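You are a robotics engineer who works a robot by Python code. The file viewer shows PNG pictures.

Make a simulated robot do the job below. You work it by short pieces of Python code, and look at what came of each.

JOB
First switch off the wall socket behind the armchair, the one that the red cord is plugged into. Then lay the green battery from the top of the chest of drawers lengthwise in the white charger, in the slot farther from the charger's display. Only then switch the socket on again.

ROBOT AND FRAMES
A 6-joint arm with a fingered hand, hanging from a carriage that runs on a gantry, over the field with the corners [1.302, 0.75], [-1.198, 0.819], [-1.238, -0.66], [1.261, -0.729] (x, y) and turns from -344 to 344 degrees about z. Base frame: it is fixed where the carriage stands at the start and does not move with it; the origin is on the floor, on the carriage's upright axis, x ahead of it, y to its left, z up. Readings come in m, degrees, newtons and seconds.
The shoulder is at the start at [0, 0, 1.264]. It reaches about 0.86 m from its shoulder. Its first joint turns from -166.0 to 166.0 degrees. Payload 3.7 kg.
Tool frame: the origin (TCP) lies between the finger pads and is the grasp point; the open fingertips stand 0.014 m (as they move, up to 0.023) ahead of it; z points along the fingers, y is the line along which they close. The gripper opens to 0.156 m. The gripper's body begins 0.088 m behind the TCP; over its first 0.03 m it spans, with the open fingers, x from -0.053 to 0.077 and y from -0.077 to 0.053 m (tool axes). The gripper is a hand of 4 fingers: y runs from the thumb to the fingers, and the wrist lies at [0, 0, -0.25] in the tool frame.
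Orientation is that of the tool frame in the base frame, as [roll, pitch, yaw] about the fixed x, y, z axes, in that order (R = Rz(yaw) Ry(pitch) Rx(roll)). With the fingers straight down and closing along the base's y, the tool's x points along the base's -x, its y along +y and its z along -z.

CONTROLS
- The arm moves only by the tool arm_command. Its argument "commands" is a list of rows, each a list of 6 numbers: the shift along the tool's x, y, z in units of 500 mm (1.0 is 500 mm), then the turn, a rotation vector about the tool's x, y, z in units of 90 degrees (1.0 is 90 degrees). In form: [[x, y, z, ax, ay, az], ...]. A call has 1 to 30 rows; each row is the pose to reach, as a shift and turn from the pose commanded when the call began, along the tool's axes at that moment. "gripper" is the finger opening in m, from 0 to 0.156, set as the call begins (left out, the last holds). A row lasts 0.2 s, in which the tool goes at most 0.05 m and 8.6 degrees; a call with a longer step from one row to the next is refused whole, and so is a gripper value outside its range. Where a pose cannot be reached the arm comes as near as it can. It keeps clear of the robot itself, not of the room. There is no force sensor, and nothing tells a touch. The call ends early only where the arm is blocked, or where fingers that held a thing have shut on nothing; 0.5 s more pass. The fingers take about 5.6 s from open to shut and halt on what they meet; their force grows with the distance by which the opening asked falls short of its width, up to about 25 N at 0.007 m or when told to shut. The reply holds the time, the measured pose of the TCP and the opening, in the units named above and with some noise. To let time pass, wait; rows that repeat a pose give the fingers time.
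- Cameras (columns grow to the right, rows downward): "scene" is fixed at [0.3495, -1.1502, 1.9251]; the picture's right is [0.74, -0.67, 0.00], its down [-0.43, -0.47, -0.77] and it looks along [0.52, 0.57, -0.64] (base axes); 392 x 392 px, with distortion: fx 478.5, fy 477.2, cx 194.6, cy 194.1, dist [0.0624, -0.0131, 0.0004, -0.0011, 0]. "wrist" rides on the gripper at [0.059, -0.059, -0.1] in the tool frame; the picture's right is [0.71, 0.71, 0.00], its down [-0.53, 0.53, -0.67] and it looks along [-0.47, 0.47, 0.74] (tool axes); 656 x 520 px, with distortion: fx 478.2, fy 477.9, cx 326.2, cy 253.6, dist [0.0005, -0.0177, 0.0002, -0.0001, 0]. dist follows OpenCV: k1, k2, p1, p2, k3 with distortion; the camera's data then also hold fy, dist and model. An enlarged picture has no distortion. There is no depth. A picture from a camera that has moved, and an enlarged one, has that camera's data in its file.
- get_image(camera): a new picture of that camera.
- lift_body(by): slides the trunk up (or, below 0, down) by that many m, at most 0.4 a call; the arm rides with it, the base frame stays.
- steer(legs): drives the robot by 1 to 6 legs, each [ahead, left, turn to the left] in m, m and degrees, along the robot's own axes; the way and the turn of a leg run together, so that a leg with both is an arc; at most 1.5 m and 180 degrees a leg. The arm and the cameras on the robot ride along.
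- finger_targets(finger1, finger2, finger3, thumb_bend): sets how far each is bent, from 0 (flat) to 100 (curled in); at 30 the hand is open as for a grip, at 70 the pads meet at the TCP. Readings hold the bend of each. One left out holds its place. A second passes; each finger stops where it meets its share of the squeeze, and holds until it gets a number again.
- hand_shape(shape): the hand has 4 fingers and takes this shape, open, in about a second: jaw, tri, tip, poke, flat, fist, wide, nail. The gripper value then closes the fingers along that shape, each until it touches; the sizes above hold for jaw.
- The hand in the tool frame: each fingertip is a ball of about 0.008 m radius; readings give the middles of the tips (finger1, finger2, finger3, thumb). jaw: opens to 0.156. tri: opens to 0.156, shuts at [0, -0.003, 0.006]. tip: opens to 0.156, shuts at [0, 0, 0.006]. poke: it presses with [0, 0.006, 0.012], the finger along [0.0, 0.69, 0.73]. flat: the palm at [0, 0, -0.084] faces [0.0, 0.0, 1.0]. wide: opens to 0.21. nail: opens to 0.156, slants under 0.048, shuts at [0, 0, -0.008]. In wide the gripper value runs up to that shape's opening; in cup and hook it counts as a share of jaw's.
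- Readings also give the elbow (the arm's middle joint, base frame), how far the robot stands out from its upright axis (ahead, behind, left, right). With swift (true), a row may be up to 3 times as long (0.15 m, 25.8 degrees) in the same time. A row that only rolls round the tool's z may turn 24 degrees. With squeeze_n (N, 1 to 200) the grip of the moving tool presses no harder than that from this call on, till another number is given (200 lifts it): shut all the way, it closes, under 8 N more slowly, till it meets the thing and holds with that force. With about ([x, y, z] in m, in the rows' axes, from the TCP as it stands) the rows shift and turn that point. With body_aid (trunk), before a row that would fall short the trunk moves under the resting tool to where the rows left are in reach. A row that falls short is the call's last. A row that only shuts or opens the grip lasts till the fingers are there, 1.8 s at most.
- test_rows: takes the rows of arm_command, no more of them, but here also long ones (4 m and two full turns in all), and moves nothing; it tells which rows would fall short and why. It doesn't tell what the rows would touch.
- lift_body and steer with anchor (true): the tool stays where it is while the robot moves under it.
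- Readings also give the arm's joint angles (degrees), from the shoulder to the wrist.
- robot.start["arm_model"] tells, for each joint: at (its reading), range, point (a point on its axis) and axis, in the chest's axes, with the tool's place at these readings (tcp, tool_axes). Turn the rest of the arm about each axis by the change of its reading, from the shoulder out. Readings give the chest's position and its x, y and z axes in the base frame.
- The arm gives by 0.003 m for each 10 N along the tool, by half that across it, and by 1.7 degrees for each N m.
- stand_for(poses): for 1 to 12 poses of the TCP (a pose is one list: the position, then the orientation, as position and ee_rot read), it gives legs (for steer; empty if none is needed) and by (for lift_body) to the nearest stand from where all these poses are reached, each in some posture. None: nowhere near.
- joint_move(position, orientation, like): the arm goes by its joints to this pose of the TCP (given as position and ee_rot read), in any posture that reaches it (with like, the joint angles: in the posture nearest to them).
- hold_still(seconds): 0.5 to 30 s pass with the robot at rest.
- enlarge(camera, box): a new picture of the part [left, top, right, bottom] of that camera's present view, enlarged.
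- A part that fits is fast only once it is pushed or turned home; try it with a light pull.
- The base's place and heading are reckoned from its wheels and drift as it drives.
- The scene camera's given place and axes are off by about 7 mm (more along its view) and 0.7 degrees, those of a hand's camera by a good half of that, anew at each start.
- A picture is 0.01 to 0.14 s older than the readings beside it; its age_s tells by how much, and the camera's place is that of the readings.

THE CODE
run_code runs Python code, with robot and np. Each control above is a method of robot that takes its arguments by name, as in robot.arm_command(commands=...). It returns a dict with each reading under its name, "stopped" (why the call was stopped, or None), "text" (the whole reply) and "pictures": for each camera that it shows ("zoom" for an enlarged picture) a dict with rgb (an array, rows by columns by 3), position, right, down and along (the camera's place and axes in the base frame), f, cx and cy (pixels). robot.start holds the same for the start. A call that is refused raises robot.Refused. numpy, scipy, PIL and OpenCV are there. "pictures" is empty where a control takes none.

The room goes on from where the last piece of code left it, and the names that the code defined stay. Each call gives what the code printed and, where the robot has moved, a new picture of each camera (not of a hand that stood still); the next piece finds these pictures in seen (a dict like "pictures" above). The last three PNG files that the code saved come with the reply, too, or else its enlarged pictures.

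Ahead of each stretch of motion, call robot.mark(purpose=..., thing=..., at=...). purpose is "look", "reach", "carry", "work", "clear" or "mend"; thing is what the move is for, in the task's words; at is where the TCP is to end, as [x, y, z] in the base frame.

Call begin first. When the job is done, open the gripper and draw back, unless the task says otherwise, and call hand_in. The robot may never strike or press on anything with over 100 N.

Request:
begin()

```text
The code runs in /workdir/runs/start0.
clock: 0.0
position: [0.4119, 0.091, 0.5963]
ee_rot: [179.9, 0.1, -179.9]
grip_width: 0.1557
shape: jaw
bend: [30.0, 30.0, 30.0, 30.0]
fingertips: [[0.0852, 0.0, 0.0064], [0.0006, 0.0852, 0.0059], [-0.0865, 0.0001, 0.0061], [0.0005, -0.0853, 0.0063]]
joint angles: [-12.5, 27.3, 0.0, 40.7, 0.0, -68.0, -77.5]
elbow: [0.1824, 0.0399, 0.9791]
trunk travel left (down, up): [-0.331, 0.348]
robot x, y, heading: [0.0014, 0.0004, -0.1]
stands out: [0.505, 0.094, 0.186, 0.094]
chest position: [0.0005, -0.0001, 1.2639]
chest axes: [[1.0, 0.0, 0.0], [0.0, 1.0, 0.0], [0.0, 0.0, 1.0]]
at 0 s; pictures: scene, wrist
```

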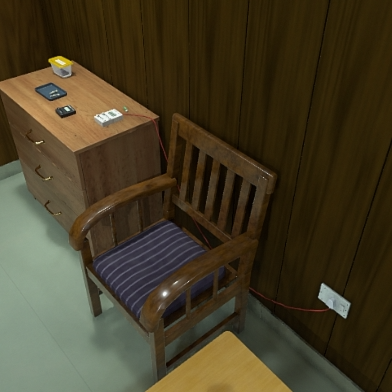

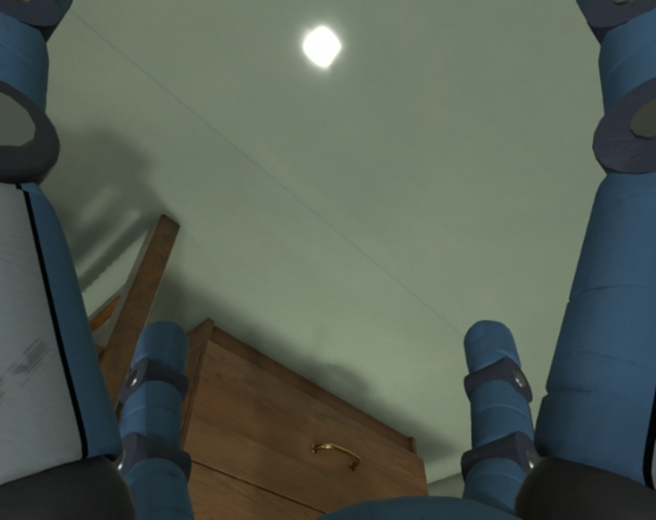

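```python
import json
from PIL import Image
for k,v in robot.start.items():
    if k not in('pictures','text'): print(k,v)
for c,p in robot.start['pictures'].items():
    print(c,{k:v for k,v in p.items() if k!='rgb'})
z1=robot.enlarge(camera='scene',box=[20,45,150,175])
z2=robot.enlarge(camera='scene',box=[300,268,366,334])
z3=robot.enlarge(camera='scene',box=[80,85,145,150])
for z in (z1,z2,z3):
    print({k:(v if k!='rgb' else v.shape) for k,v in z['pictures']['zoom'].items()})
```

```text
stopped None
clock 0.0
position [0.4119, 0.091, 0.5963]
ee_rot [179.9, 0.1, -179.9]
grip_width 0.1557
shape jaw
bend [30.0, 30.0, 30.0, 30.0]
fingertips [[0.0852, 0.0, 0.0064], [0.0006, 0.0852, 0.0059], [-0.0865, 0.0001, 0.0061], [0.0005, -0.0853, 0.0063]]
joint angles [-12.5, 27.3, 0.0, 40.7, 0.0, -68.0, -77.5]
elbow [0.1824, 0.0399, 0.9791]
trunk travel left (down, up) [-0.331, 0.348]
robot x, y, heading [0.0014, 0.0004, -0.1]
stands out [0.505, 0.094, 0.186, 0.094]
chest position [0.0005, -0.0001, 1.2639]
chest axes [[1.0, 0.0, 0.0], [0.0, 1.0, 0.0], [0.0, 0.0, 1.0]]
arm_model {'at': [-12.49, 27.34, 0.0, 40.69, 0.01, -68.02, -77.52], 'range': [[-164.0, 164.0], [-66.0, 124.0], [0.0, 0.0], [2.0, 147.0], [-84.0, 84.0], [-115.0, 115.0], [-172.0, 172.0]], 'point': [[0.0, 0.0, 0.0984], [0.0, 0.0, 0.0], [0.0457, 0.0101, -0.0904], [0.1826, 0.0404, -0.2853], [0.3441, 0.0762, -0.3899], [0.4103, 0.0908, -0.4173], [0.4103, 0.0908, -0.4873]], 'axis': [[0.0, 0.0, -1.0], [0.2162, -0.9763, 0.0], [0.0, 0.0, 0.0], [0.2162, -0.9763, 0.0], [-0.3653, -0.0809, -0.9274], [0.2161, -0.9764, 0.0001], [0.0001, 0.0, -1.0]], 'slides': [False, False, False, False, False, False, False], 'tcp': [0.4103, 0.0908, -0.6676], 'tool_axes': [[-1.0, 0.0, -0.0001], [0.0, 1.0, 0.0], [0.0001, 0.0, -1.0]]}
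scene {'position': array([ 0.3495, -1.1502,  1.9251]), 'right': array([ 0.7423, -0.6701,  0.    ]), 'down': array([-0.427 , -0.4729, -0.7707]), 'along': array([ 0.5165,  0.5721, -0.6372]), 'f': 478.5, 'cx': 194.6, 'cy': 194.1, 'fy': 477.2, 'dist': array([ 0.0624, -0.0131,  0.0004, -0.0011,  0.    ]), 'model': 'radial', 'age_s': 0.1}
wrist {'position': array([0.3518, 0.0325, 0.6962]), 'right': array([-0.7071,  0.7071,  0.001 ]), 'down': array([0.5268, 0.5258, 0.6678]), 'along': array([ 0.4717,  0.4727, -0.7443]), 'f': 478.2, 'cx': 326.2, 'cy': 253.6, 'fy': 477.9, 'dist': array([ 0.0005, -0.0177,  0.0002, -0.0001,  0.    ]), 'model': 'radial', 'age_s': 0.014}
{'position': array([ 0.3495, -1.1502,  1.9251]), 'right': array([ 0.7423, -0.6701,  0.    ]), 'down': array([-0.427 , -0.4729, -0.7707]), 'along': array([ 0.5165,  0.5721, -0.6372]), 'f': 1447.4, 'cx': 524.5, 'cy': 449.4, 'age_s': 0.1, 'rgb': (392, 392, 3)}
{'position': array([ 0.3495, -1.1502,  1.9251]), 'right': array([ 0.7423, -0.6701,  0.    ]), 'down': array([-0.427 , -0.4729, -0.7707]), 'along': array([ 0.5165,  0.5721, -0.6372]), 'f': 2853.7, 'cx': -623.2, 'cy': -438.1, 'age_s': 0.1, 'rgb': (392, 392, 3)}
{'position': array([ 0.3495, -1.1502,  1.9251]), 'right': array([ 0.7423, -0.6701,  0.    ]), 'down': array([-0.427 , -0.4729, -0.7707]), 'along': array([ 0.5165,  0.5721, -0.6372]), 'f': 2889.4, 'cx': 689.4, 'cy': 657.8, 'age_s': 0.1, 'rgb': (392, 392, 3)}
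at 0 s; pictures: 002_zoom.png, 003_zoom.png, 004_zoom.png
```

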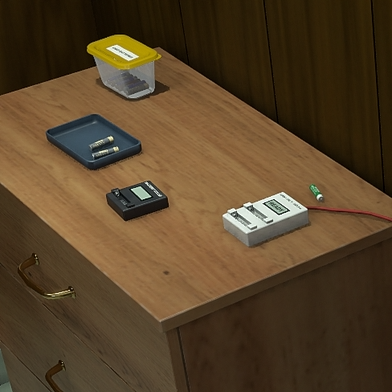

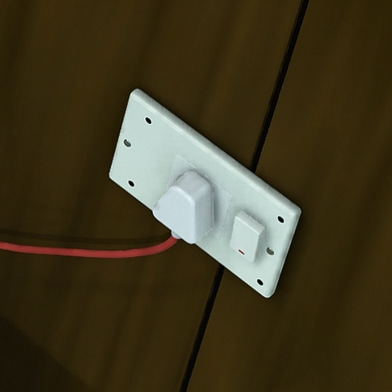

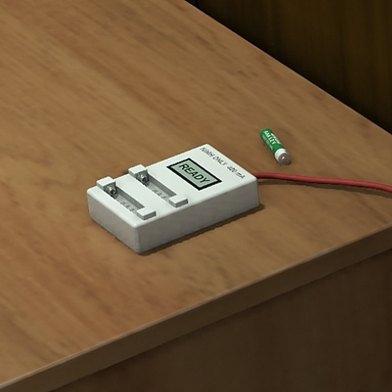

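```python
import cv2
from scipy.spatial.transform import Rotation as Rot
np.set_printoptions(precision=4,suppress=True)
def ray(p,u,v):
    if 'dist' in p and p.get('dist') is not None:
        K=np.array([[p['f'],0,p['cx']],[0,p.get('fy',p['f']),p['cy']],[0,0,1]])
        x,y=cv2.undistortPoints(np.array([[[u,v]]],float),K,np.array(p['dist'],float))[0,0]
    else:
        x=(u-p['cx'])/p['f']; y=(v-p['cy'])/p['f']
    d=x*np.array(p['right'])+y*np.array(p['down'])+np.array(p['along'])
    return np.array(p['position'],float),d/np.linalg.norm(d)
def proj(p,X):
    X=np.atleast_2d(np.array(X,float))-np.array(p['position'])
    c=np.stack([X@np.array(p['right']),X@np.array(p['down']),X@np.array(p['along'])],1)
    K=np.array([[p['f'],0,p['cx']],[0,p.get('fy',p['f']),p['cy']],[0,0,1]])
    d=np.array(p['dist'],float) if p.get('dist') is not None else np.zeros(5)
    return cv2.projectPoints(c,np.zeros(3),np.zeros(3),K,d)[0][:,0]
def onz(p,u,v,z):
    o,d=ray(p,u,v); return o+d*(z-o[2])/d[2]
def onplane(p,u,v,P,n):
    o,d=ray(p,u,v); return o+d*((np.array(P)-o)@n)/(d@n)
def tri(rs):
    A=np.zeros((3,3));b=np.zeros(3)
    for o,d in rs:
        M=np.eye(3)-np.outer(d,d);A+=M;b+=M@o
    X=np.linalg.solve(A,b)
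    return X,[float(np.linalg.norm(np.cross(X-o,d))) for o,d in rs]
def save(p,name,s=2,box=None):
    im=Image.fromarray(np.asarray(p['rgb'] if isinstance(p,dict) else p).astype(np.uint8))
    if box: im=im.crop(box)
    im.resize((int(im.width*s),int(im.height*s)),Image.BICUBIC).save(name)
def zoom(cam,box):
    return robot.enlarge(camera=cam,box=box)['pictures']['zoom']
S0=robot.start['pictures']['scene'];W0=robot.start['pictures']['wrist']
Z1,Z2,Z3=[z['pictures']['zoom'] for z in (z1,z2,z3)]
save(S0,'a.png',3);save(Z2,'b.png',3);save(Z3,'c.png',3)
```

```text
at 0 s; pictures: a.png, b.png, c.png
```

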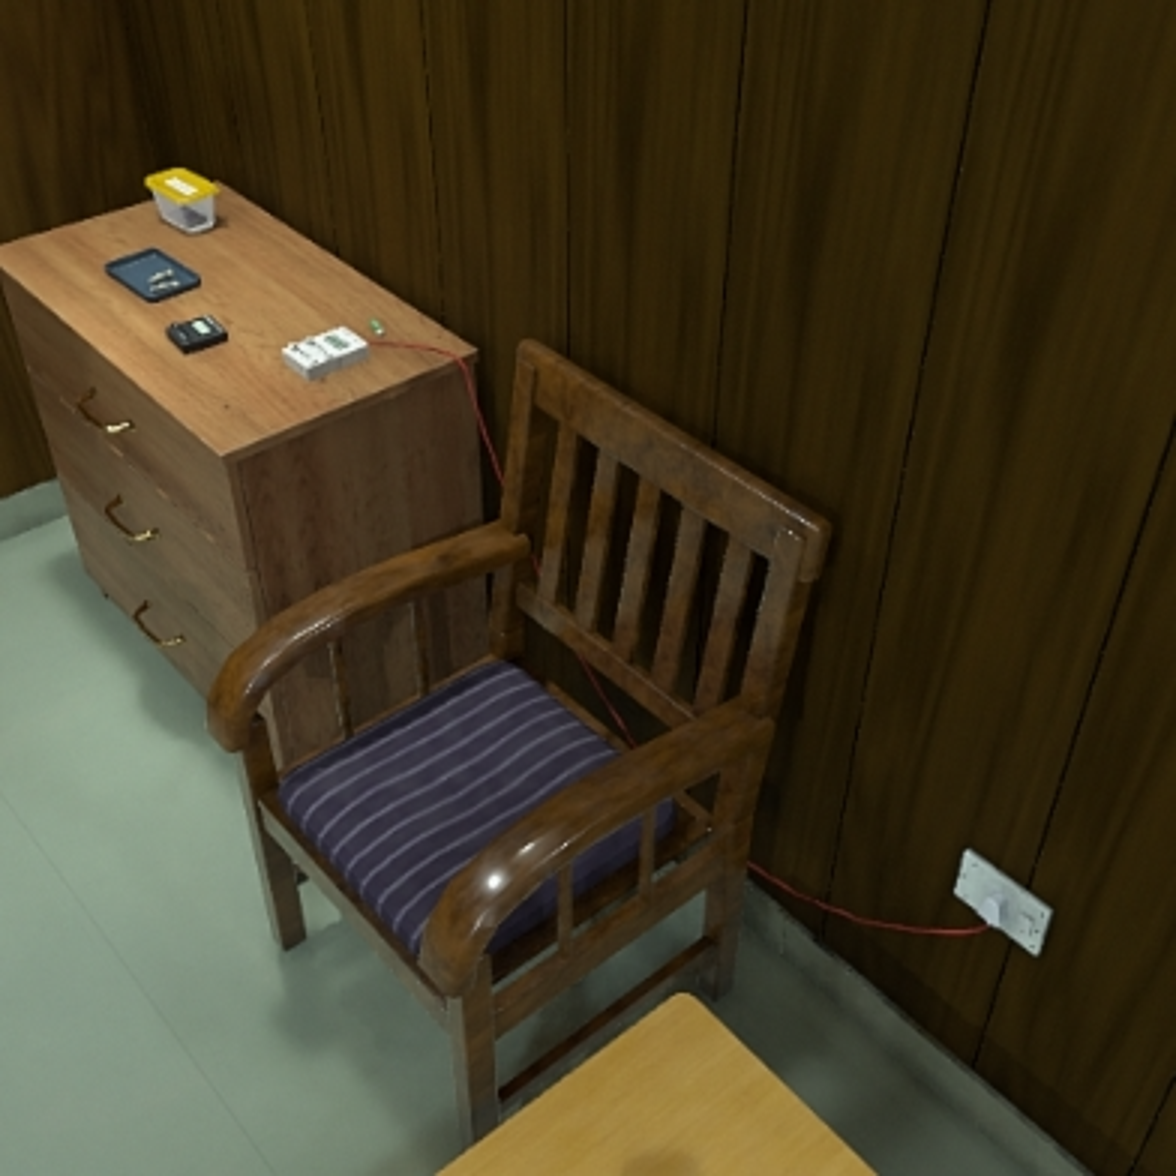

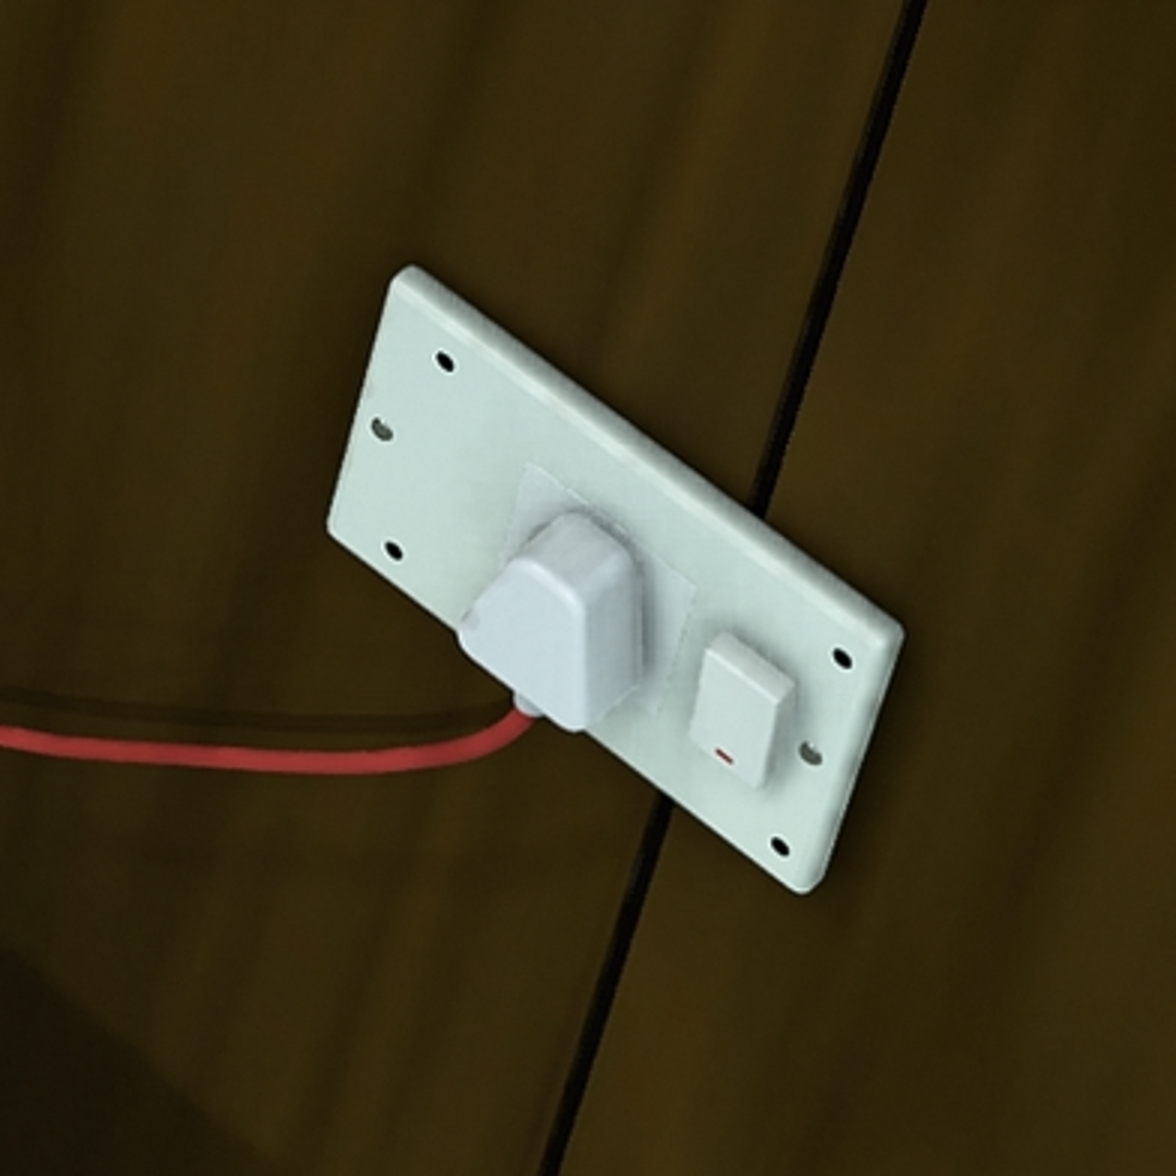

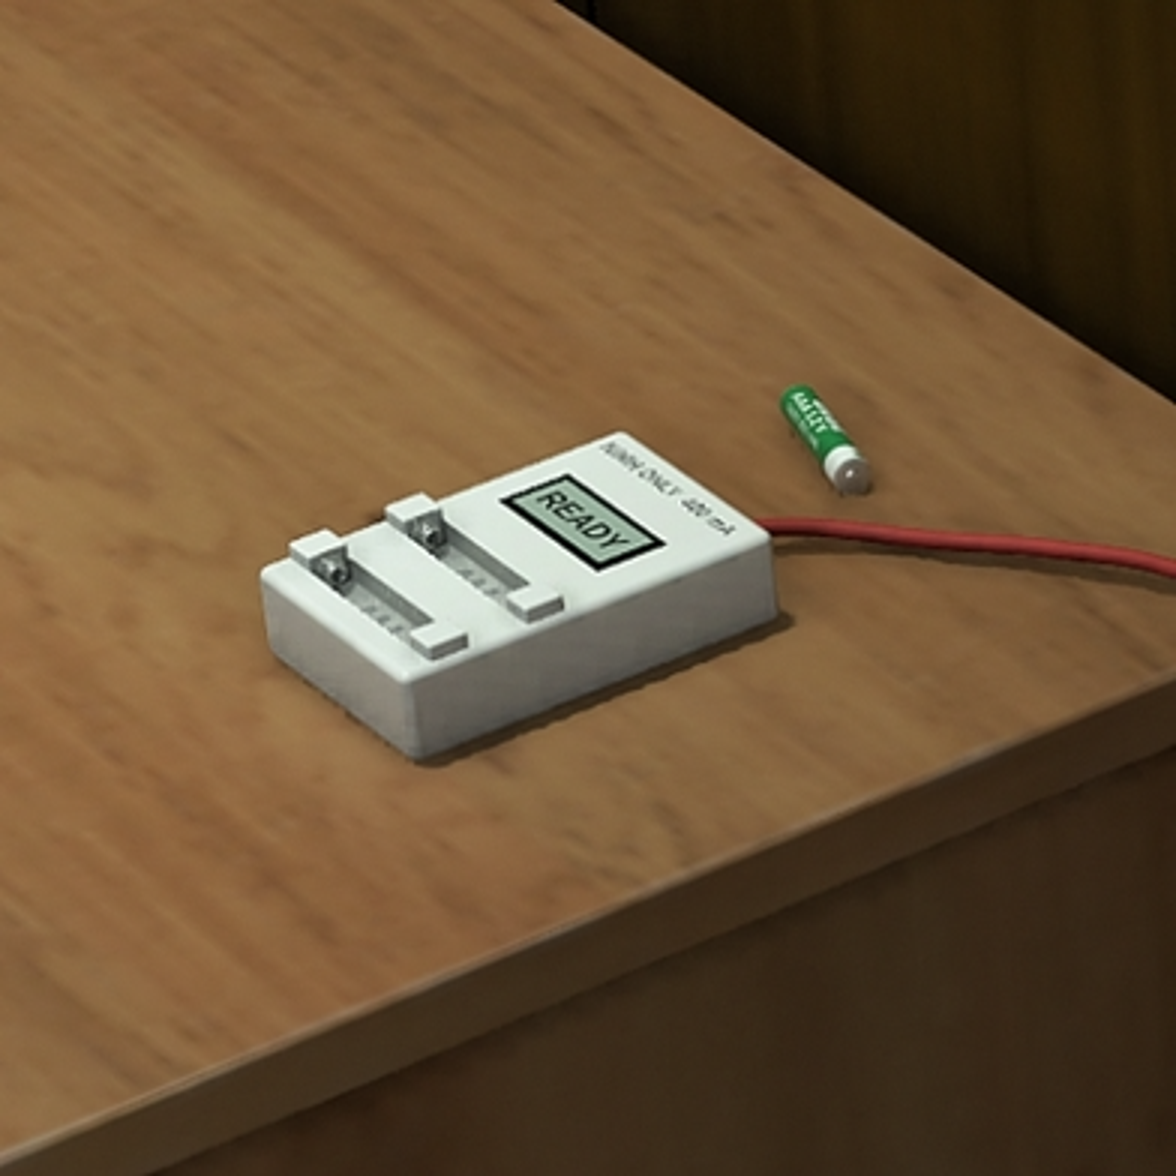

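```python
Z4=zoom('scene',[230,260,362,392])
Z5=zoom('scene',[0,140,130,270])
Z6=zoom('wrist',[80,180,480,520])
def br(p,g=0.6):
    return (255*(np.asarray(p['rgb'])/255.)**g).astype(np.uint8)
save(br(Z4),'a.png',3);save(br(Z5),'b.png',3);save(br(Z6),'c.png',2)
print(Z6['rgb'].shape)
```

```text
(521, 656, 3)
at 0 s; pictures: a.png, b.png, c.png
```

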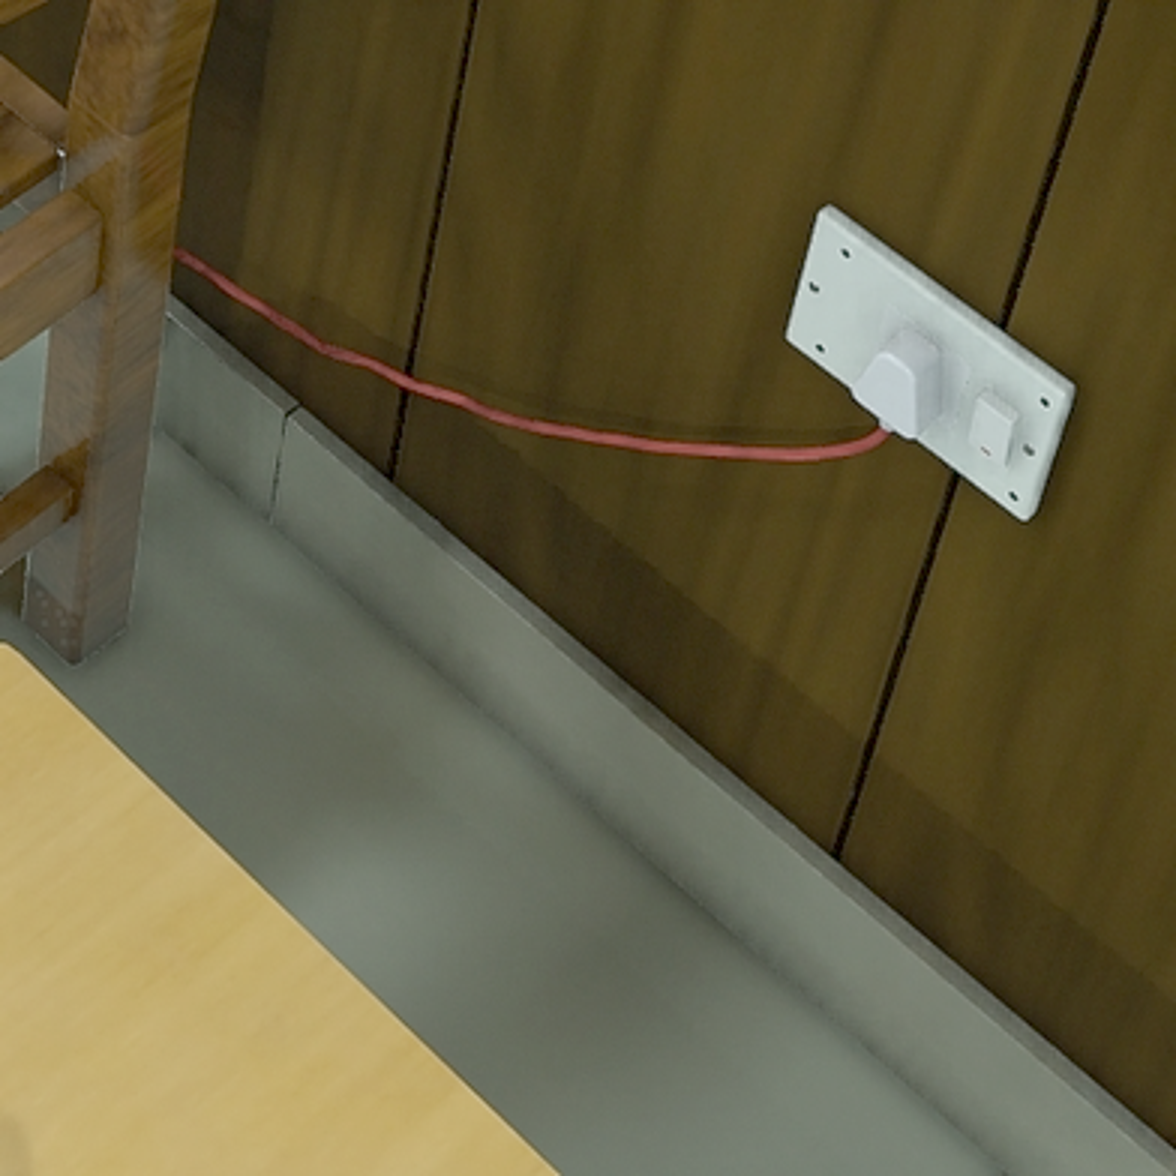

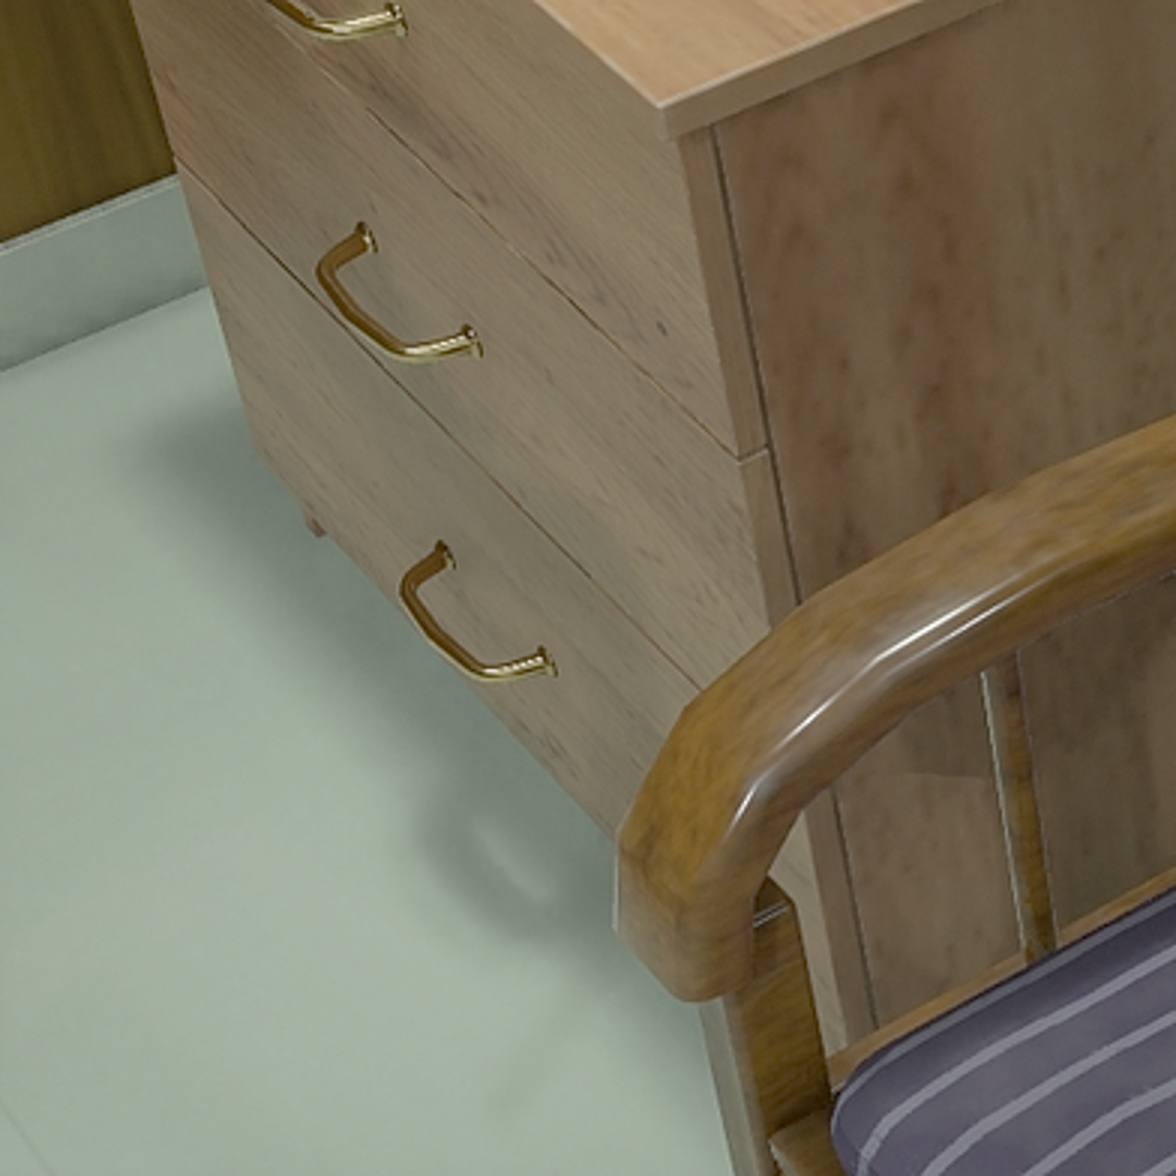

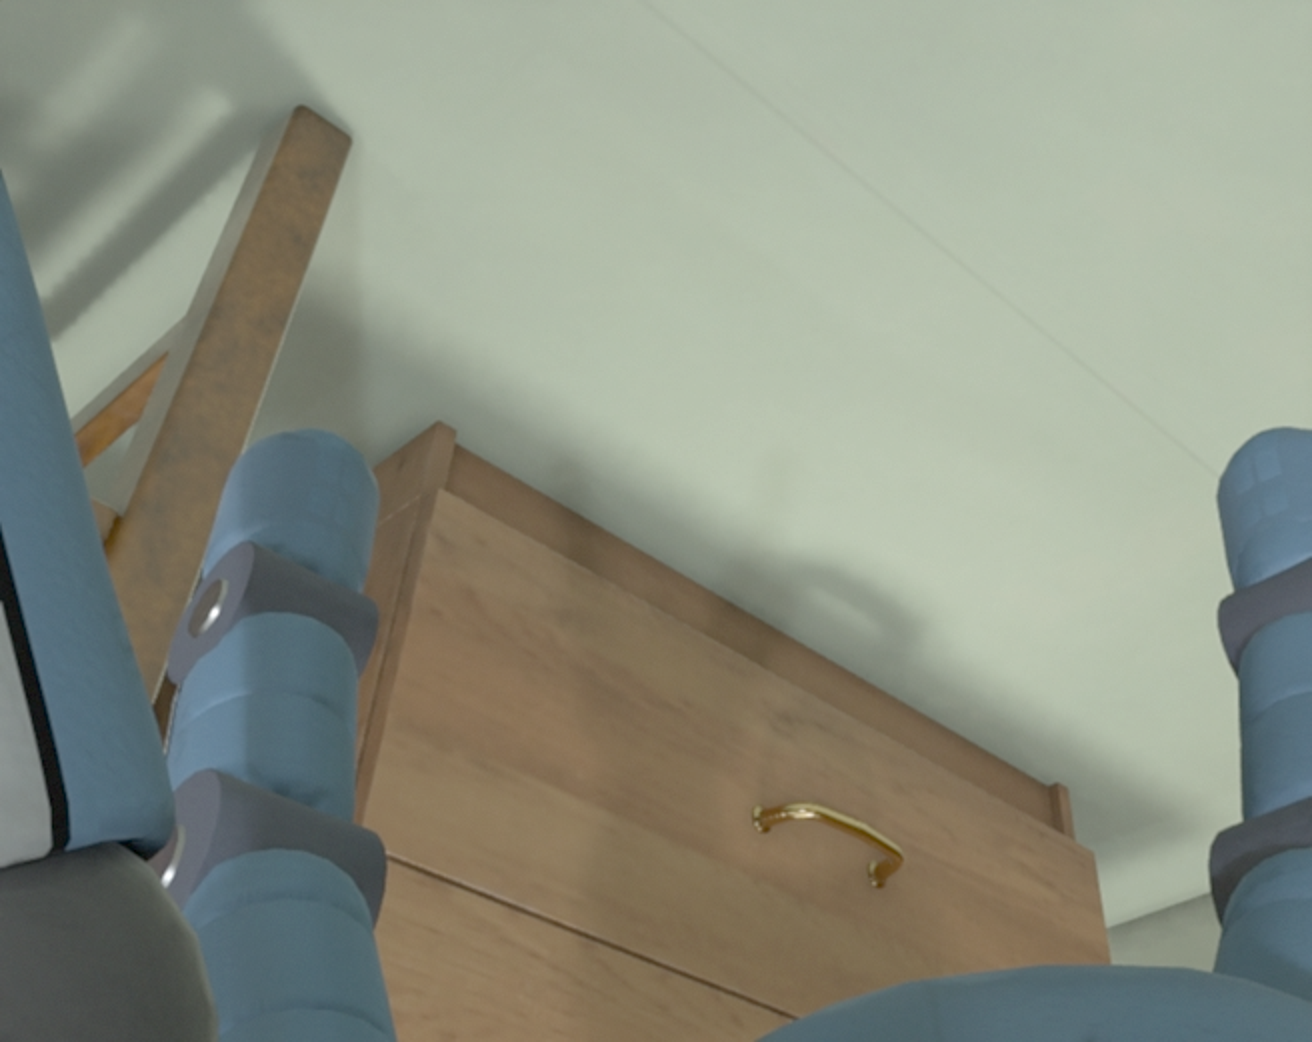

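```python
def px(u,v,s): return ((u+.5)/s-.5,(v+.5)/s-.5)
print('wall foot')
for uv in [(160,432),(270,520),(490,712),(700,905),(990,1165)]:
    print(onz(Z4,*px(*uv,3),0))
print('chair back leg',onz(Z4,*px(76,665,3),0), 'front-left leg',onz(S0,*px(285,950,3),0), onz(Z6,*px(300,105,2),0),onz(Z6,*px(352,138,2),0))
print('chest feet',onz(Z6,*px(440,422,2),0),onz(Z6,*px(1062,784,2),0),onz(Z5,*px(318,538,3),0))
print('handle',tri([ray(Z5,*px(547,661,3)),ray(Z6,*px(760,820,2))]),tri([ray(Z5,*px(445,555,3)),ray(Z6,*px(876,874,2))]))
print('drawer corner',tri([ray(Z5,*px(257,452,3)),ray(Z6,*px(1094,852,2))]))
a=np.radians(-1.58)
nW=np.array([np.cos(a),np.sin(a),0]); tW=np.array([-np.sin(a),np.cos(a),0])
Pw=onz(Z4,*px(490,712,3),0)+0.012*nW
print('wall d',Pw@nW)
for nm,uv in dict(tl=(400,272),tr=(895,645),br=(808,895),bl=(328,528)).items():
    print(nm,onplane(Z2,*px(*uv,3),Pw-0.01*nW,nW))
for nm,uv in dict(tl=(707,648),tr=(778,702),br=(757,787),bl=(690,735)).items():
    print('sw',nm,onplane(Z2,*px(*uv,3),Pw-0.017*nW,nW))
Pc=onz(Z6,*px(440,422,2),0)-0.02*nW
print('chest top corner',onplane(Z5,*px(660,107,3),Pc,nW))
```

```text
wall foot
[ 1.517 -0.244  0.   ]
[ 1.5186 -0.323   0.    ]
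[ 1.5142 -0.4785  0.    ]
[ 1.506  -0.6192  0.    ]
[ 1.4984 -0.7947  0.    ]
chair back leg [ 1.3761 -0.316   0.    ] front-left leg [0.9366 0.2147 0.    ] [0.9352 0.1959 0.    ] [0.9346 0.232  0.    ]
chest feet [1.1143 0.426  0.    ] [1.1303 1.1763 0.    ] [1.1428 1.2009 0.    ]
handle (array([1.1093, 0.7573, 0.1935]), [0.007577704934629022, 0.00757770493462925]) (array([1.1154, 0.8907, 0.1892]), [0.007933834456120156, 0.00793383445612035])
drawer corner (array([1.1355, 1.234 , 0.0531]), [0.009305973901476085, 0.009305973901476267])
wall d 1.5387773152602524
tl [ 1.5132 -0.5869  0.4939]
tr [ 1.5097 -0.7139  0.4917]
br [ 1.5097 -0.7129  0.4059]
bl [ 1.5132 -0.5856  0.406 ]
sw tl [ 1.5036 -0.6789  0.4622]
sw tr [ 1.5031 -0.6969  0.462 ]
sw br [ 1.5031 -0.6981  0.4343]
sw bl [ 1.5036 -0.6809  0.4347]
chest top corner [1.0946 0.4379 0.7707]
at 0 s; pictures: none, as the robot has not moved
```

```python
for h in (0.4,0.45,0.55,0.65,0.75):
    print('table',h,onz(S0,*px(682,990,3),h),onz(S0,*px(440,1174,3),h),onz(S0,*px(872,1174,3),h),'shadow',onz(S0,*px(665,1165,3),h))
ey=np.array([0,1.,0])
print('chair back top near',onplane(S0,*px(826,525,3),[0,-0.32,0],ey),'far',onplane(S0,*px(525,342,3),[0,0.23,0],ey))
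print('arm near',onplane(S0,*px(770,725,3),[0,-0.33,0],ey),onplane(S0,*px(520,880,3),[0,-0.31,0],ey),onplane(S0,*px(430,975,3),[0,-0.29,0],ey))
zt=0.77
print('chest top',[onz(S0,*px(*uv,3),zt) for uv in [(224,455),(477,350),(220,181)]])
print('battery',onz(Z3,*px(795,398,3),zt+.005),onz(Z3,*px(853,476,3),zt+.005))
print('charger bottom',[onz(Z3,*px(*uv,3),zt) for uv in [(268,652),(415,762),(780,615)]])
print('charger top',[onz(Z3,*px(*uv,3),zt+.022) for uv in [(260,570),(410,682),(772,535),(620,430)]])
AM=robot.start['arm_model']
q0=np.array(AM['at']);QR=np.array(AM['range'])
def fk(q,full=False):
    T=np.eye(4);pts=[]
    for i in range(7):
        p=np.array(AM['point'][i]);ax=np.array(AM['axis'][i])
        pts.append(T[:3,:3]@p+T[:3,3])
        if np.linalg.norm(ax)<.5: continue
        R=Rot.from_rotvec(ax/np.linalg.norm(ax)*np.radians(q[i]-q0[i])).as_matrix()
        M=np.eye(4);M[:3,:3]=R;M[:3,3]=p-R@p
        T=T@M
    P=T[:3,:3]@np.array(AM['tcp'])+T[:3,3];R=T[:3,:3]@np.array(AM['tool_axes']).T
    return (P,R,pts) if full else (P,R)
from scipy.optimize import least_squares
IDX=[0,1,3,4,5,6]
def ik(P,R,chest,hd=0,qi=None):
    Rz=Rot.from_euler('z',hd,degrees=True).as_matrix()
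    Pl=Rz.T@(np.array(P)-chest);Rl=Rz.T@R
    qi=np.array(q0 if qi is None else qi,float)
    def f(x):
        q=np.zeros(7);q[IDX]=x;p,r=fk(q)
        return np.r_[(p-Pl),0.2*Rot.from_matrix(r@Rl.T).as_rotvec()]
    s=least_squares(f,np.clip(qi[IDX],QR[IDX,0]+.1,QR[IDX,1]-.1),bounds=(QR[IDX,0],QR[IDX,1]))
    q=np.zeros(7);q[IDX]=s.x
    pts=[Rz@p+chest for p in fk(q,True)[2]]
    return q,np.linalg.norm(s.fun),pts
```

```text
table 0.4 [ 1.1449 -0.4487  0.4   ] [ 0.7796 -0.4356  0.4   ] [ 1.134  -0.7546  0.4   ] shadow [ 0.971  -0.5951  0.4   ]
table 0.45 [ 1.1188 -0.4717  0.45  ] [ 0.7655 -0.4591  0.45  ] [ 1.1083 -0.7676  0.45  ] shadow [ 0.9506 -0.6133  0.45  ]
table 0.55 [ 1.0667 -0.5177  0.55  ] [ 0.7373 -0.5059  0.55  ] [ 1.0568 -0.7935  0.55  ] shadow [ 0.9098 -0.6497  0.55  ]
table 0.65 [ 1.0145 -0.5637  0.65  ] [ 0.7091 -0.5528  0.65  ] [ 1.0054 -0.8195  0.65  ] shadow [ 0.8691 -0.6861  0.65  ]
table 0.75 [ 0.9624 -0.6097  0.75  ] [ 0.6809 -0.5996  0.75  ] [ 0.954  -0.8454  0.75  ] shadow [ 0.8283 -0.7225  0.75  ]
chair back top near [ 1.491  -0.32    0.8748] far [1.4819 0.23   0.8942]
arm near [ 1.4143 -0.33    0.5923] [ 1.0072 -0.31    0.5988] [ 0.8851 -0.29    0.5113]
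chest top [array([1.0993, 0.4386, 0.77  ]), array([1.5463, 0.4277, 0.77  ]), array([1.576 , 1.2354, 0.77  ])]
battery [1.4718 0.6005 0.775 ] [1.459  0.5565 0.775 ]
charger bottom [array([1.2996, 0.5915, 0.77  ]), array([1.2977, 0.5214, 0.77  ]), array([1.4078, 0.5185, 0.77  ])]
charger top [array([1.3022, 0.5939, 0.792 ]), array([1.2999, 0.5222, 0.792 ]), array([1.4094, 0.5207, 0.792 ]), array([1.4114, 0.5915, 0.792 ])]
at 0 s; pictures: none, as the robot has not moved
```

```python
def show(r):
    print({k:v for k,v in r.items() if k not in('pictures','text','chest axes')})
robot.mark(purpose='reach',thing='wall socket switch',at=[1.49,-0.689,0.456])
r=robot.hand_shape(shape='poke');show(r)
```

```text
{'stopped': None, 'clock': 1.6, 'position': [0.4119, 0.091, 0.5963], 'ee_rot': [179.9, 0.1, -179.9], 'grip_width': 0.0002, 'shape': 'poke', 'bend': [77.0, 76.0, 77.0, 92.0], 'fingertips': [[0.0214, -0.0001, -0.0309], [-0.0002, 0.0225, -0.0297], [-0.0215, -0.0008, -0.0296], [0.0006, 0.0018, 0.0053]], 'joint angles': [-12.5, 27.3, 0.0, 40.7, 0.0, -68.0, -77.5], 'elbow': [0.1824, 0.0399, 0.9791], 'trunk travel left (down, up)': [-0.331, 0.348], 'robot x, y, heading': [0.0014, 0.0004, -0.1], 'stands out': [0.492, 0.094, 0.173, 0.094], 'chest position': [0.0005, -0.0001, 1.2639]}
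at 2 s; pictures: scene, wrist
```

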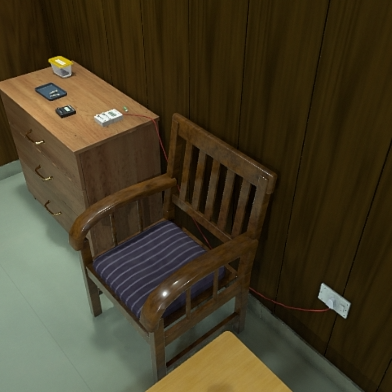

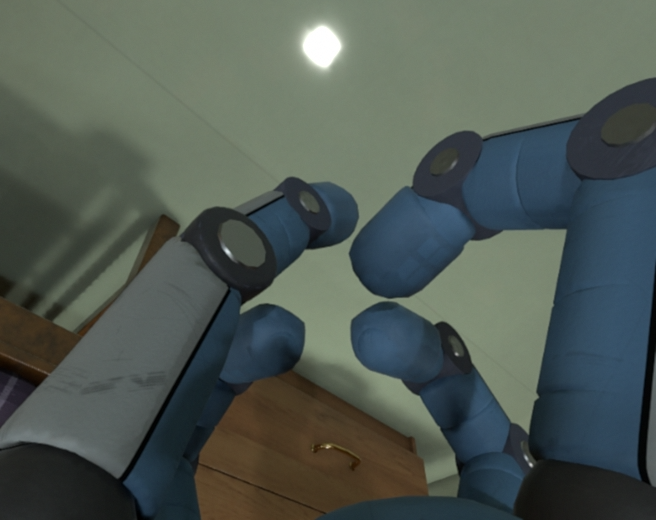

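```python
def pose(r): return np.array(r['position']),Rot.from_euler('xyz',r['ee_rot'],degrees=True).as_matrix()
P,R=pose(r);W=seen['wrist']
def totool(X,P,R): return R.T@(X-P)
for nm,uv,off in [('f1 knuckle2',(443,161),-0.010),('f1 knuckle1',(630,125),-0.011),('f1 k2 top',(455,131),-0.008),('tip',(390,258),0)]:
    print(nm,totool(onplane(W,*uv,P+off*R[:,1],R[:,1]),P,R))
for nm,uv,off in [('th k2',(310,202),0.010),('th k1',(242,245),0.011),('tip',(329,211),0)]:
    print(nm,totool(onplane(W,*uv,P+off*R[:,0],R[:,0]),P,R))
print(proj(W,[P+R@np.array(t) for t in r['fingertips']]))
def Rtool(z,y):
    z=np.array(z,float);z/=np.linalg.norm(z);y=np.array(y,float);y=y-(y@z)*z;y/=np.linalg.norm(y)
    return np.stack([np.cross(y,z),y,z],1)
ez=np.array([0,0,1.])
for th in (15,22,30):
  zt_=np.cos(np.radians(th))*nW-np.sin(np.radians(th))*ez
  for ynm,yv in (('up',ez),('-y',-tW)):
    Rp=Rtool(zt_,yv)
    for ch in ([1.0,-0.66,1.0],[1.1,-0.66,1.1],[1.15,-0.66,1.12],[0.95,-0.66,1.03]):
        q,e,pts=ik([1.49,-0.689,0.456],Rp,np.array(ch))
        print(th,ynm,ch,q.round(0),round(e,4),'elbow',pts[3],'wrist',pts[5])
print(R)
```

```text
f1 knuckle2 [ 0.0425 -0.01   -0.0221]
f1 knuckle1 [ 0.0674 -0.011  -0.044 ]
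f1 k2 top [ 0.0461 -0.008  -0.0125]
tip [ 0.0209 -0.     -0.0244]
th k2 [ 0.01   -0.0138 -0.0067]
th k1 [ 0.011  -0.0302 -0.0367]
tip [0.     0.0028 0.015 ]
[[394.588  277.9628]
 [385.1605 363.9715]
 [257.8607 360.4824]
 [328.0878 228.2502]]
15 up [1.0, -0.66, 1.0] [ 7. -3.  0. 69. -5.  9. -2.] 0.0 elbow [ 1.0201 -0.6623  0.6595] wrist [ 1.2483 -0.6824  0.5208]
15 up [1.1, -0.66, 1.1] [ 20.   2.   0.  29. -24.  41. -21.] 0.0 elbow [ 1.1418 -0.6751  0.7618] wrist [ 1.2483 -0.6824  0.5208]
15 up [1.15, -0.66, 1.12] [-7.  7.  0.  5. 20. 61. 20.] 0.0063 elbow [ 1.2266 -0.6505  0.7877] wrist [ 1.2483 -0.6735  0.525 ]
15 up [0.95, -0.66, 1.03] [ 5. 12.  0. 42. -4. 21. -2.] 0.0 elbow [ 1.0547 -0.6695  0.7055] wrist [ 1.2483 -0.6824  0.5208]
15 -y [1.0, -0.66, 1.0] [   9.   15.    0.  109.  -84.  -92. -172.] 0.193 elbow [ 1.1217 -0.6787  0.6819] wrist [ 1.3157 -0.6347  0.7659]
15 -y [1.1, -0.66, 1.1] [-157.  -15.    0.    2.   36.  -54. -127.] 0.0046 elbow [ 1.1493 -0.6814  0.7631] wrist [ 1.2498 -0.6776  0.5261]
15 -y [1.15, -0.66, 1.12] [-164.  -10.    0.    2.   23.  -63. -115.] 0.0154 elbow [ 1.1755 -0.6673  0.7799] wrist [ 1.2531 -0.6599  0.5279]
15 -y [0.95, -0.66, 1.03] [  10.   21.    0.  100.  -84.  -90. -172.] 0.2213 elbow [ 1.1023 -0.6856  0.7258] wrist [ 1.3017 -0.6454  0.7981]
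22 up [1.0, -0.66, 1.0] [ 6. -3.  0. 77. -4. -5. -1.] 0.0 elbow [ 1.0145 -0.6616  0.6592] wrist [ 1.258  -0.6826  0.5498]
22 up [1.1, -0.66, 1.1] [ 14.  -7.   0.  53. -12.  21.  -9.] 0.0 elbow [ 1.094  -0.6586  0.7589] wrist [ 1.258  -0.6826  0.5498]
22 up [1.15, -0.66, 1.12] [ 32.  -8.   0.  43. -32.  26. -28.] 0.0 elbow [ 1.1391 -0.6532  0.7791] wrist [ 1.258  -0.6826  0.5498]
22 up [0.95, -0.66, 1.03] [ 5.  9.  0. 54. -3.  5. -2.] 0.0 elbow [ 1.0368 -0.6675  0.7002] wrist [ 1.258  -0.6826  0.5498]
22 -y [1.0, -0.66, 1.0] [   8.   16.    0.  106.  -84.  -92. -172.] 0.1758 elbow [ 1.1282 -0.6784  0.6844] wrist [ 1.3245 -0.6331  0.762 ]
22 -y [1.1, -0.66, 1.1] [   7.    6.    0.  107.  -84.  -96. -172.] 0.2164 elbow [ 1.1711 -0.6682  0.7665] wrist [ 1.3764 -0.6187  0.8116]
22 -y [1.15, -0.66, 1.12] [-137.  -10.    0.    2.   53.  -39. -148.] 0.0005 elbow [ 1.1685 -0.6775  0.7798] wrist [ 1.2582 -0.6823  0.5504]
22 -y [0.95, -0.66, 1.03] [   9.   22.    0.   97.  -84.  -90. -172.] 0.205 elbow [ 1.1087 -0.6854  0.7291] wrist [ 1.3101 -0.644   0.795 ]
30 up [1.0, -0.66, 1.0] [  6.  -3.   0.  83.  -4. -21.  -1.] 0.0 elbow [ 1.018  -0.6619  0.6593] wrist [ 1.2733 -0.683   0.5812]
30 up [1.1, -0.66, 1.1] [ 11. -10.   0.  66.  -8.   4.  -5.] 0.0 elbow [ 1.0761 -0.6554  0.7597] wrist [ 1.2733 -0.683   0.5812]
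30 up [1.15, -0.66, 1.12] [ 20. -14.   0.  62. -16.  10. -12.] 0.0 elbow [ 1.104  -0.6435  0.7824] wrist [ 1.2733 -0.683   0.5812]
30 up [0.95, -0.66, 1.03] [  5.   8.   0.  63.  -3. -11.  -1.] 0.0 elbow [ 1.0334 -0.6669  0.6993] wrist [ 1.2733 -0.683   0.5812]
30 -y [1.0, -0.66, 1.0] [   8.   18.    0.  102.  -84.  -93. -172.] 0.157 elbow [ 1.1363 -0.6782  0.6878] wrist [ 1.3352 -0.6314  0.7575]
30 -y [1.1, -0.66, 1.1] [   6.    7.    0.  103.  -84.  -96. -172.] 0.1967 elbow [ 1.1783 -0.6686  0.7681] wrist [ 1.3848 -0.6179  0.8055]
30 -y [1.15, -0.66, 1.12] [   5.    2.    0.  106.  -84.  -98. -172.] 0.2037 elbow [ 1.1989 -0.6641  0.7824] wrist [ 1.4054 -0.6081  0.8113]
30 -y [0.95, -0.66, 1.03] [   9.   24.    0.   93.  -84.  -91. -172.] 0.1874 elbow [ 1.1166 -0.6853  0.7334] wrist [ 1.3201 -0.6427  0.7915]
[[-1.     -0.0017  0.0017]
 [-0.0017  1.      0.0017]
 [-0.0017  0.0017 -1.    ]]
at 2 s; pictures: none, as the robot has not moved
```

```python
Wpoke=seen['wrist'];rpoke=r
Zp=zoom('wrist',[220,160,460,400])
print({k:(v if k!='rgb' else v.shape) for k,v in Zp.items()})
save(br(Zp),'a.png',2)
save(br(W0),'b.png',3,box=(100,280,560,500))
```

```text
{'position': array([0.3518, 0.0324, 0.6962]), 'right': array([-0.7071,  0.7071,  0.001 ]), 'down': array([0.5267, 0.5258, 0.6679]), 'along': array([ 0.4718,  0.4728, -0.7442]), 'f': 1037.0, 'cx': 297.9, 'cy': 203.1, 'age_s': 0.041, 'rgb': (521, 656, 3)}
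at 2 s; pictures: a.png, b.png
```

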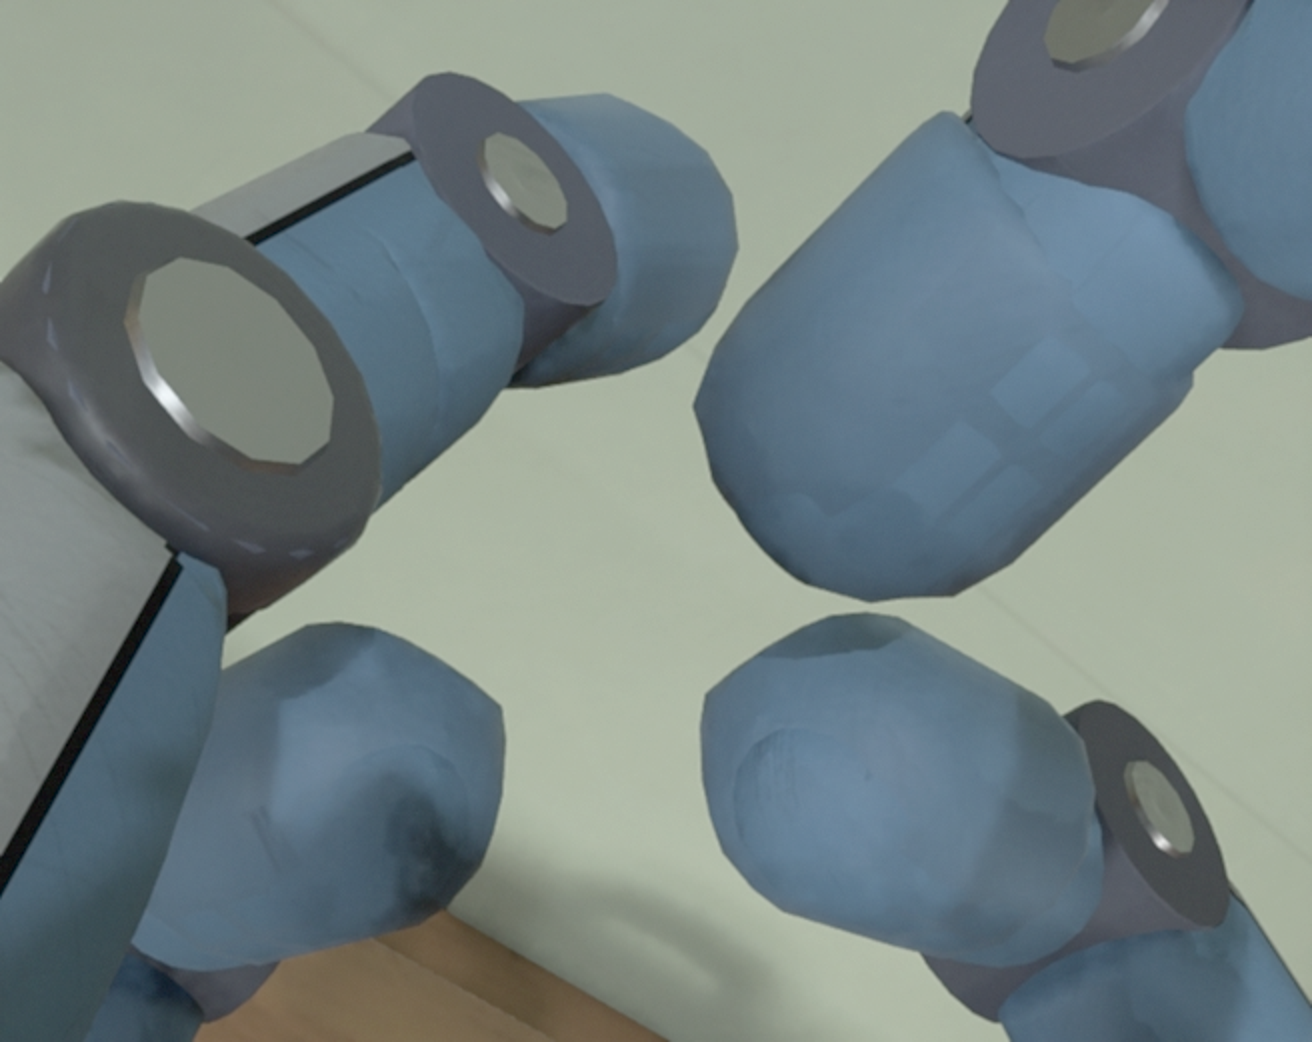

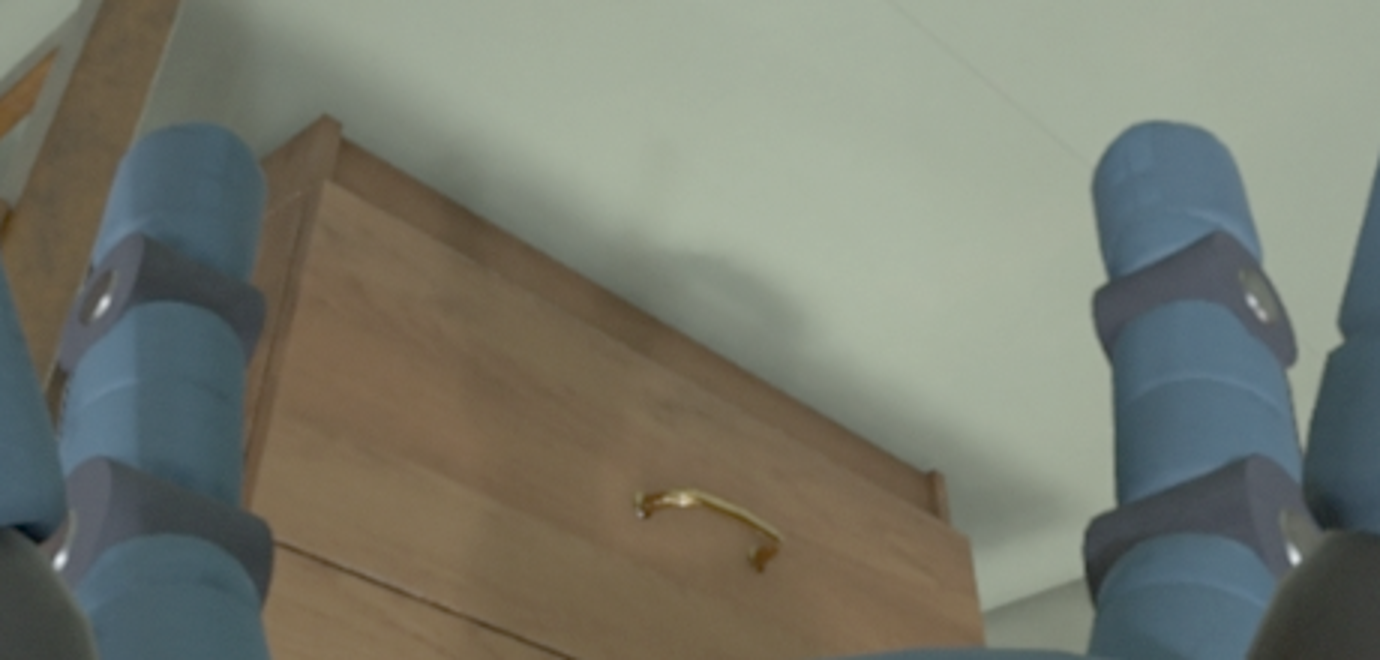

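```python
def camR(p): return np.stack([p['right'],p['down'],p['along']],1).astype(float)
def corr(p,c):
    q=dict(p);Rc=camR(p)
    q['position']=np.array(p['position'])+Rc@c[:3]
    R2=Rc@Rot.from_rotvec(c[3:6]).as_matrix()
    q['right'],q['down'],q['along']=R2.T
    return q
P0,R0=pose(robot.start)
sil=[(Zp,[0,0.0018,0.0053],[px(*u,2) for u in [(662,118),(708,152),(734,200),(738,248),(724,302),(688,344)]]),
 (Zp,[0.0216,0,-0.0302],[px(*u,2) for u in [(713,350),(695,405),(712,478),(746,531),(803,582),(870,601),(950,596)]]),
 (Zp,[0,0.022,-0.030],[px(*u,2) for u in [(865,612),(760,652),(706,695),(702,770),(722,852),(785,912)]]),
 (Zp,[-0.0216,0,-0.030],[px(*u,2) for u in [(340,622),(440,657),(501,707),(503,780),(482,865),(425,922)]]),
 (W0,[-0.086,0,0.006],[tuple(np.array(px(*u,3))+[100,280]) for u in [(130,150),(160,127),(200,122),(240,136),(263,170)]]),
 (W0,[0,0.086,0.006],[tuple(np.array(px(*u,3))+[100,280]) for u in [(1094,175),(1115,140),(1155,120),(1200,127),(1230,155)]])]
def silres(c,rad):
    o=[]
    for p,t,pts in sil:
        pc=corr(p,c);X=P0+R0@np.array(t)
        for uv in pts:
            oo,d=ray(pc,*uv);o.append(np.linalg.norm(np.cross(X-oo,d))-rad)
    return np.array(o)
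def f(x): return np.r_[silres(x,x[6])/0.0005,x[:3]/0.003,x[3:6]/np.radians(.35),(x[6]-.008)/.001]
s=least_squares(f,np.r_[np.zeros(6),.008]);print(s.x[:3],np.degrees(s.x[3:6]),s.x[6]);print(silres(s.x,s.x[6])*1000)
print(silres(np.zeros(6),.008)*1000)
print(proj(W0,[P0+R0@np.array(t) for t in robot.start['fingertips']]))
```

```text
[-0.0004  0.0066 -0.0045] [ 1.0306 -0.1331  0.2139] 0.009363500160526596
[-0.193  -0.2647 -0.4121 -0.6284 -0.6453 -0.7519 -0.0452  0.5361  0.509
  0.5013  0.7737  0.6736  0.6446  1.3069  0.5617  1.0654 -0.2887 -0.8125
 -1.3392  0.6662  0.771   1.754   0.7341  0.4459 -0.0766 -0.0534 -0.0989
 -0.4575 -0.3933 -0.4811 -0.7299 -1.0577 -0.8321 -0.5311 -0.5098]
[ 4.5543  4.0057  2.9979  1.7314  0.1954 -1.5221  3.1676  2.4807  0.72
 -0.803  -2.1836 -3.1301 -2.9106  7.5351  6.1051  5.4498  2.5597 -0.5266
 -4.0024  6.874   6.7352  6.7143  4.4219  1.8834 -1.0243  2.6585  4.1525
  4.849   5.1394  4.2767  2.2706  3.6713  4.6342  4.4926  3.2672]
[[620.1163 -13.7365]
 [489.224  352.8976]
 [156.9008 355.4293]
 [ 19.45   -14.4474]]
at 2 s; pictures: none, as the robot has not moved
```

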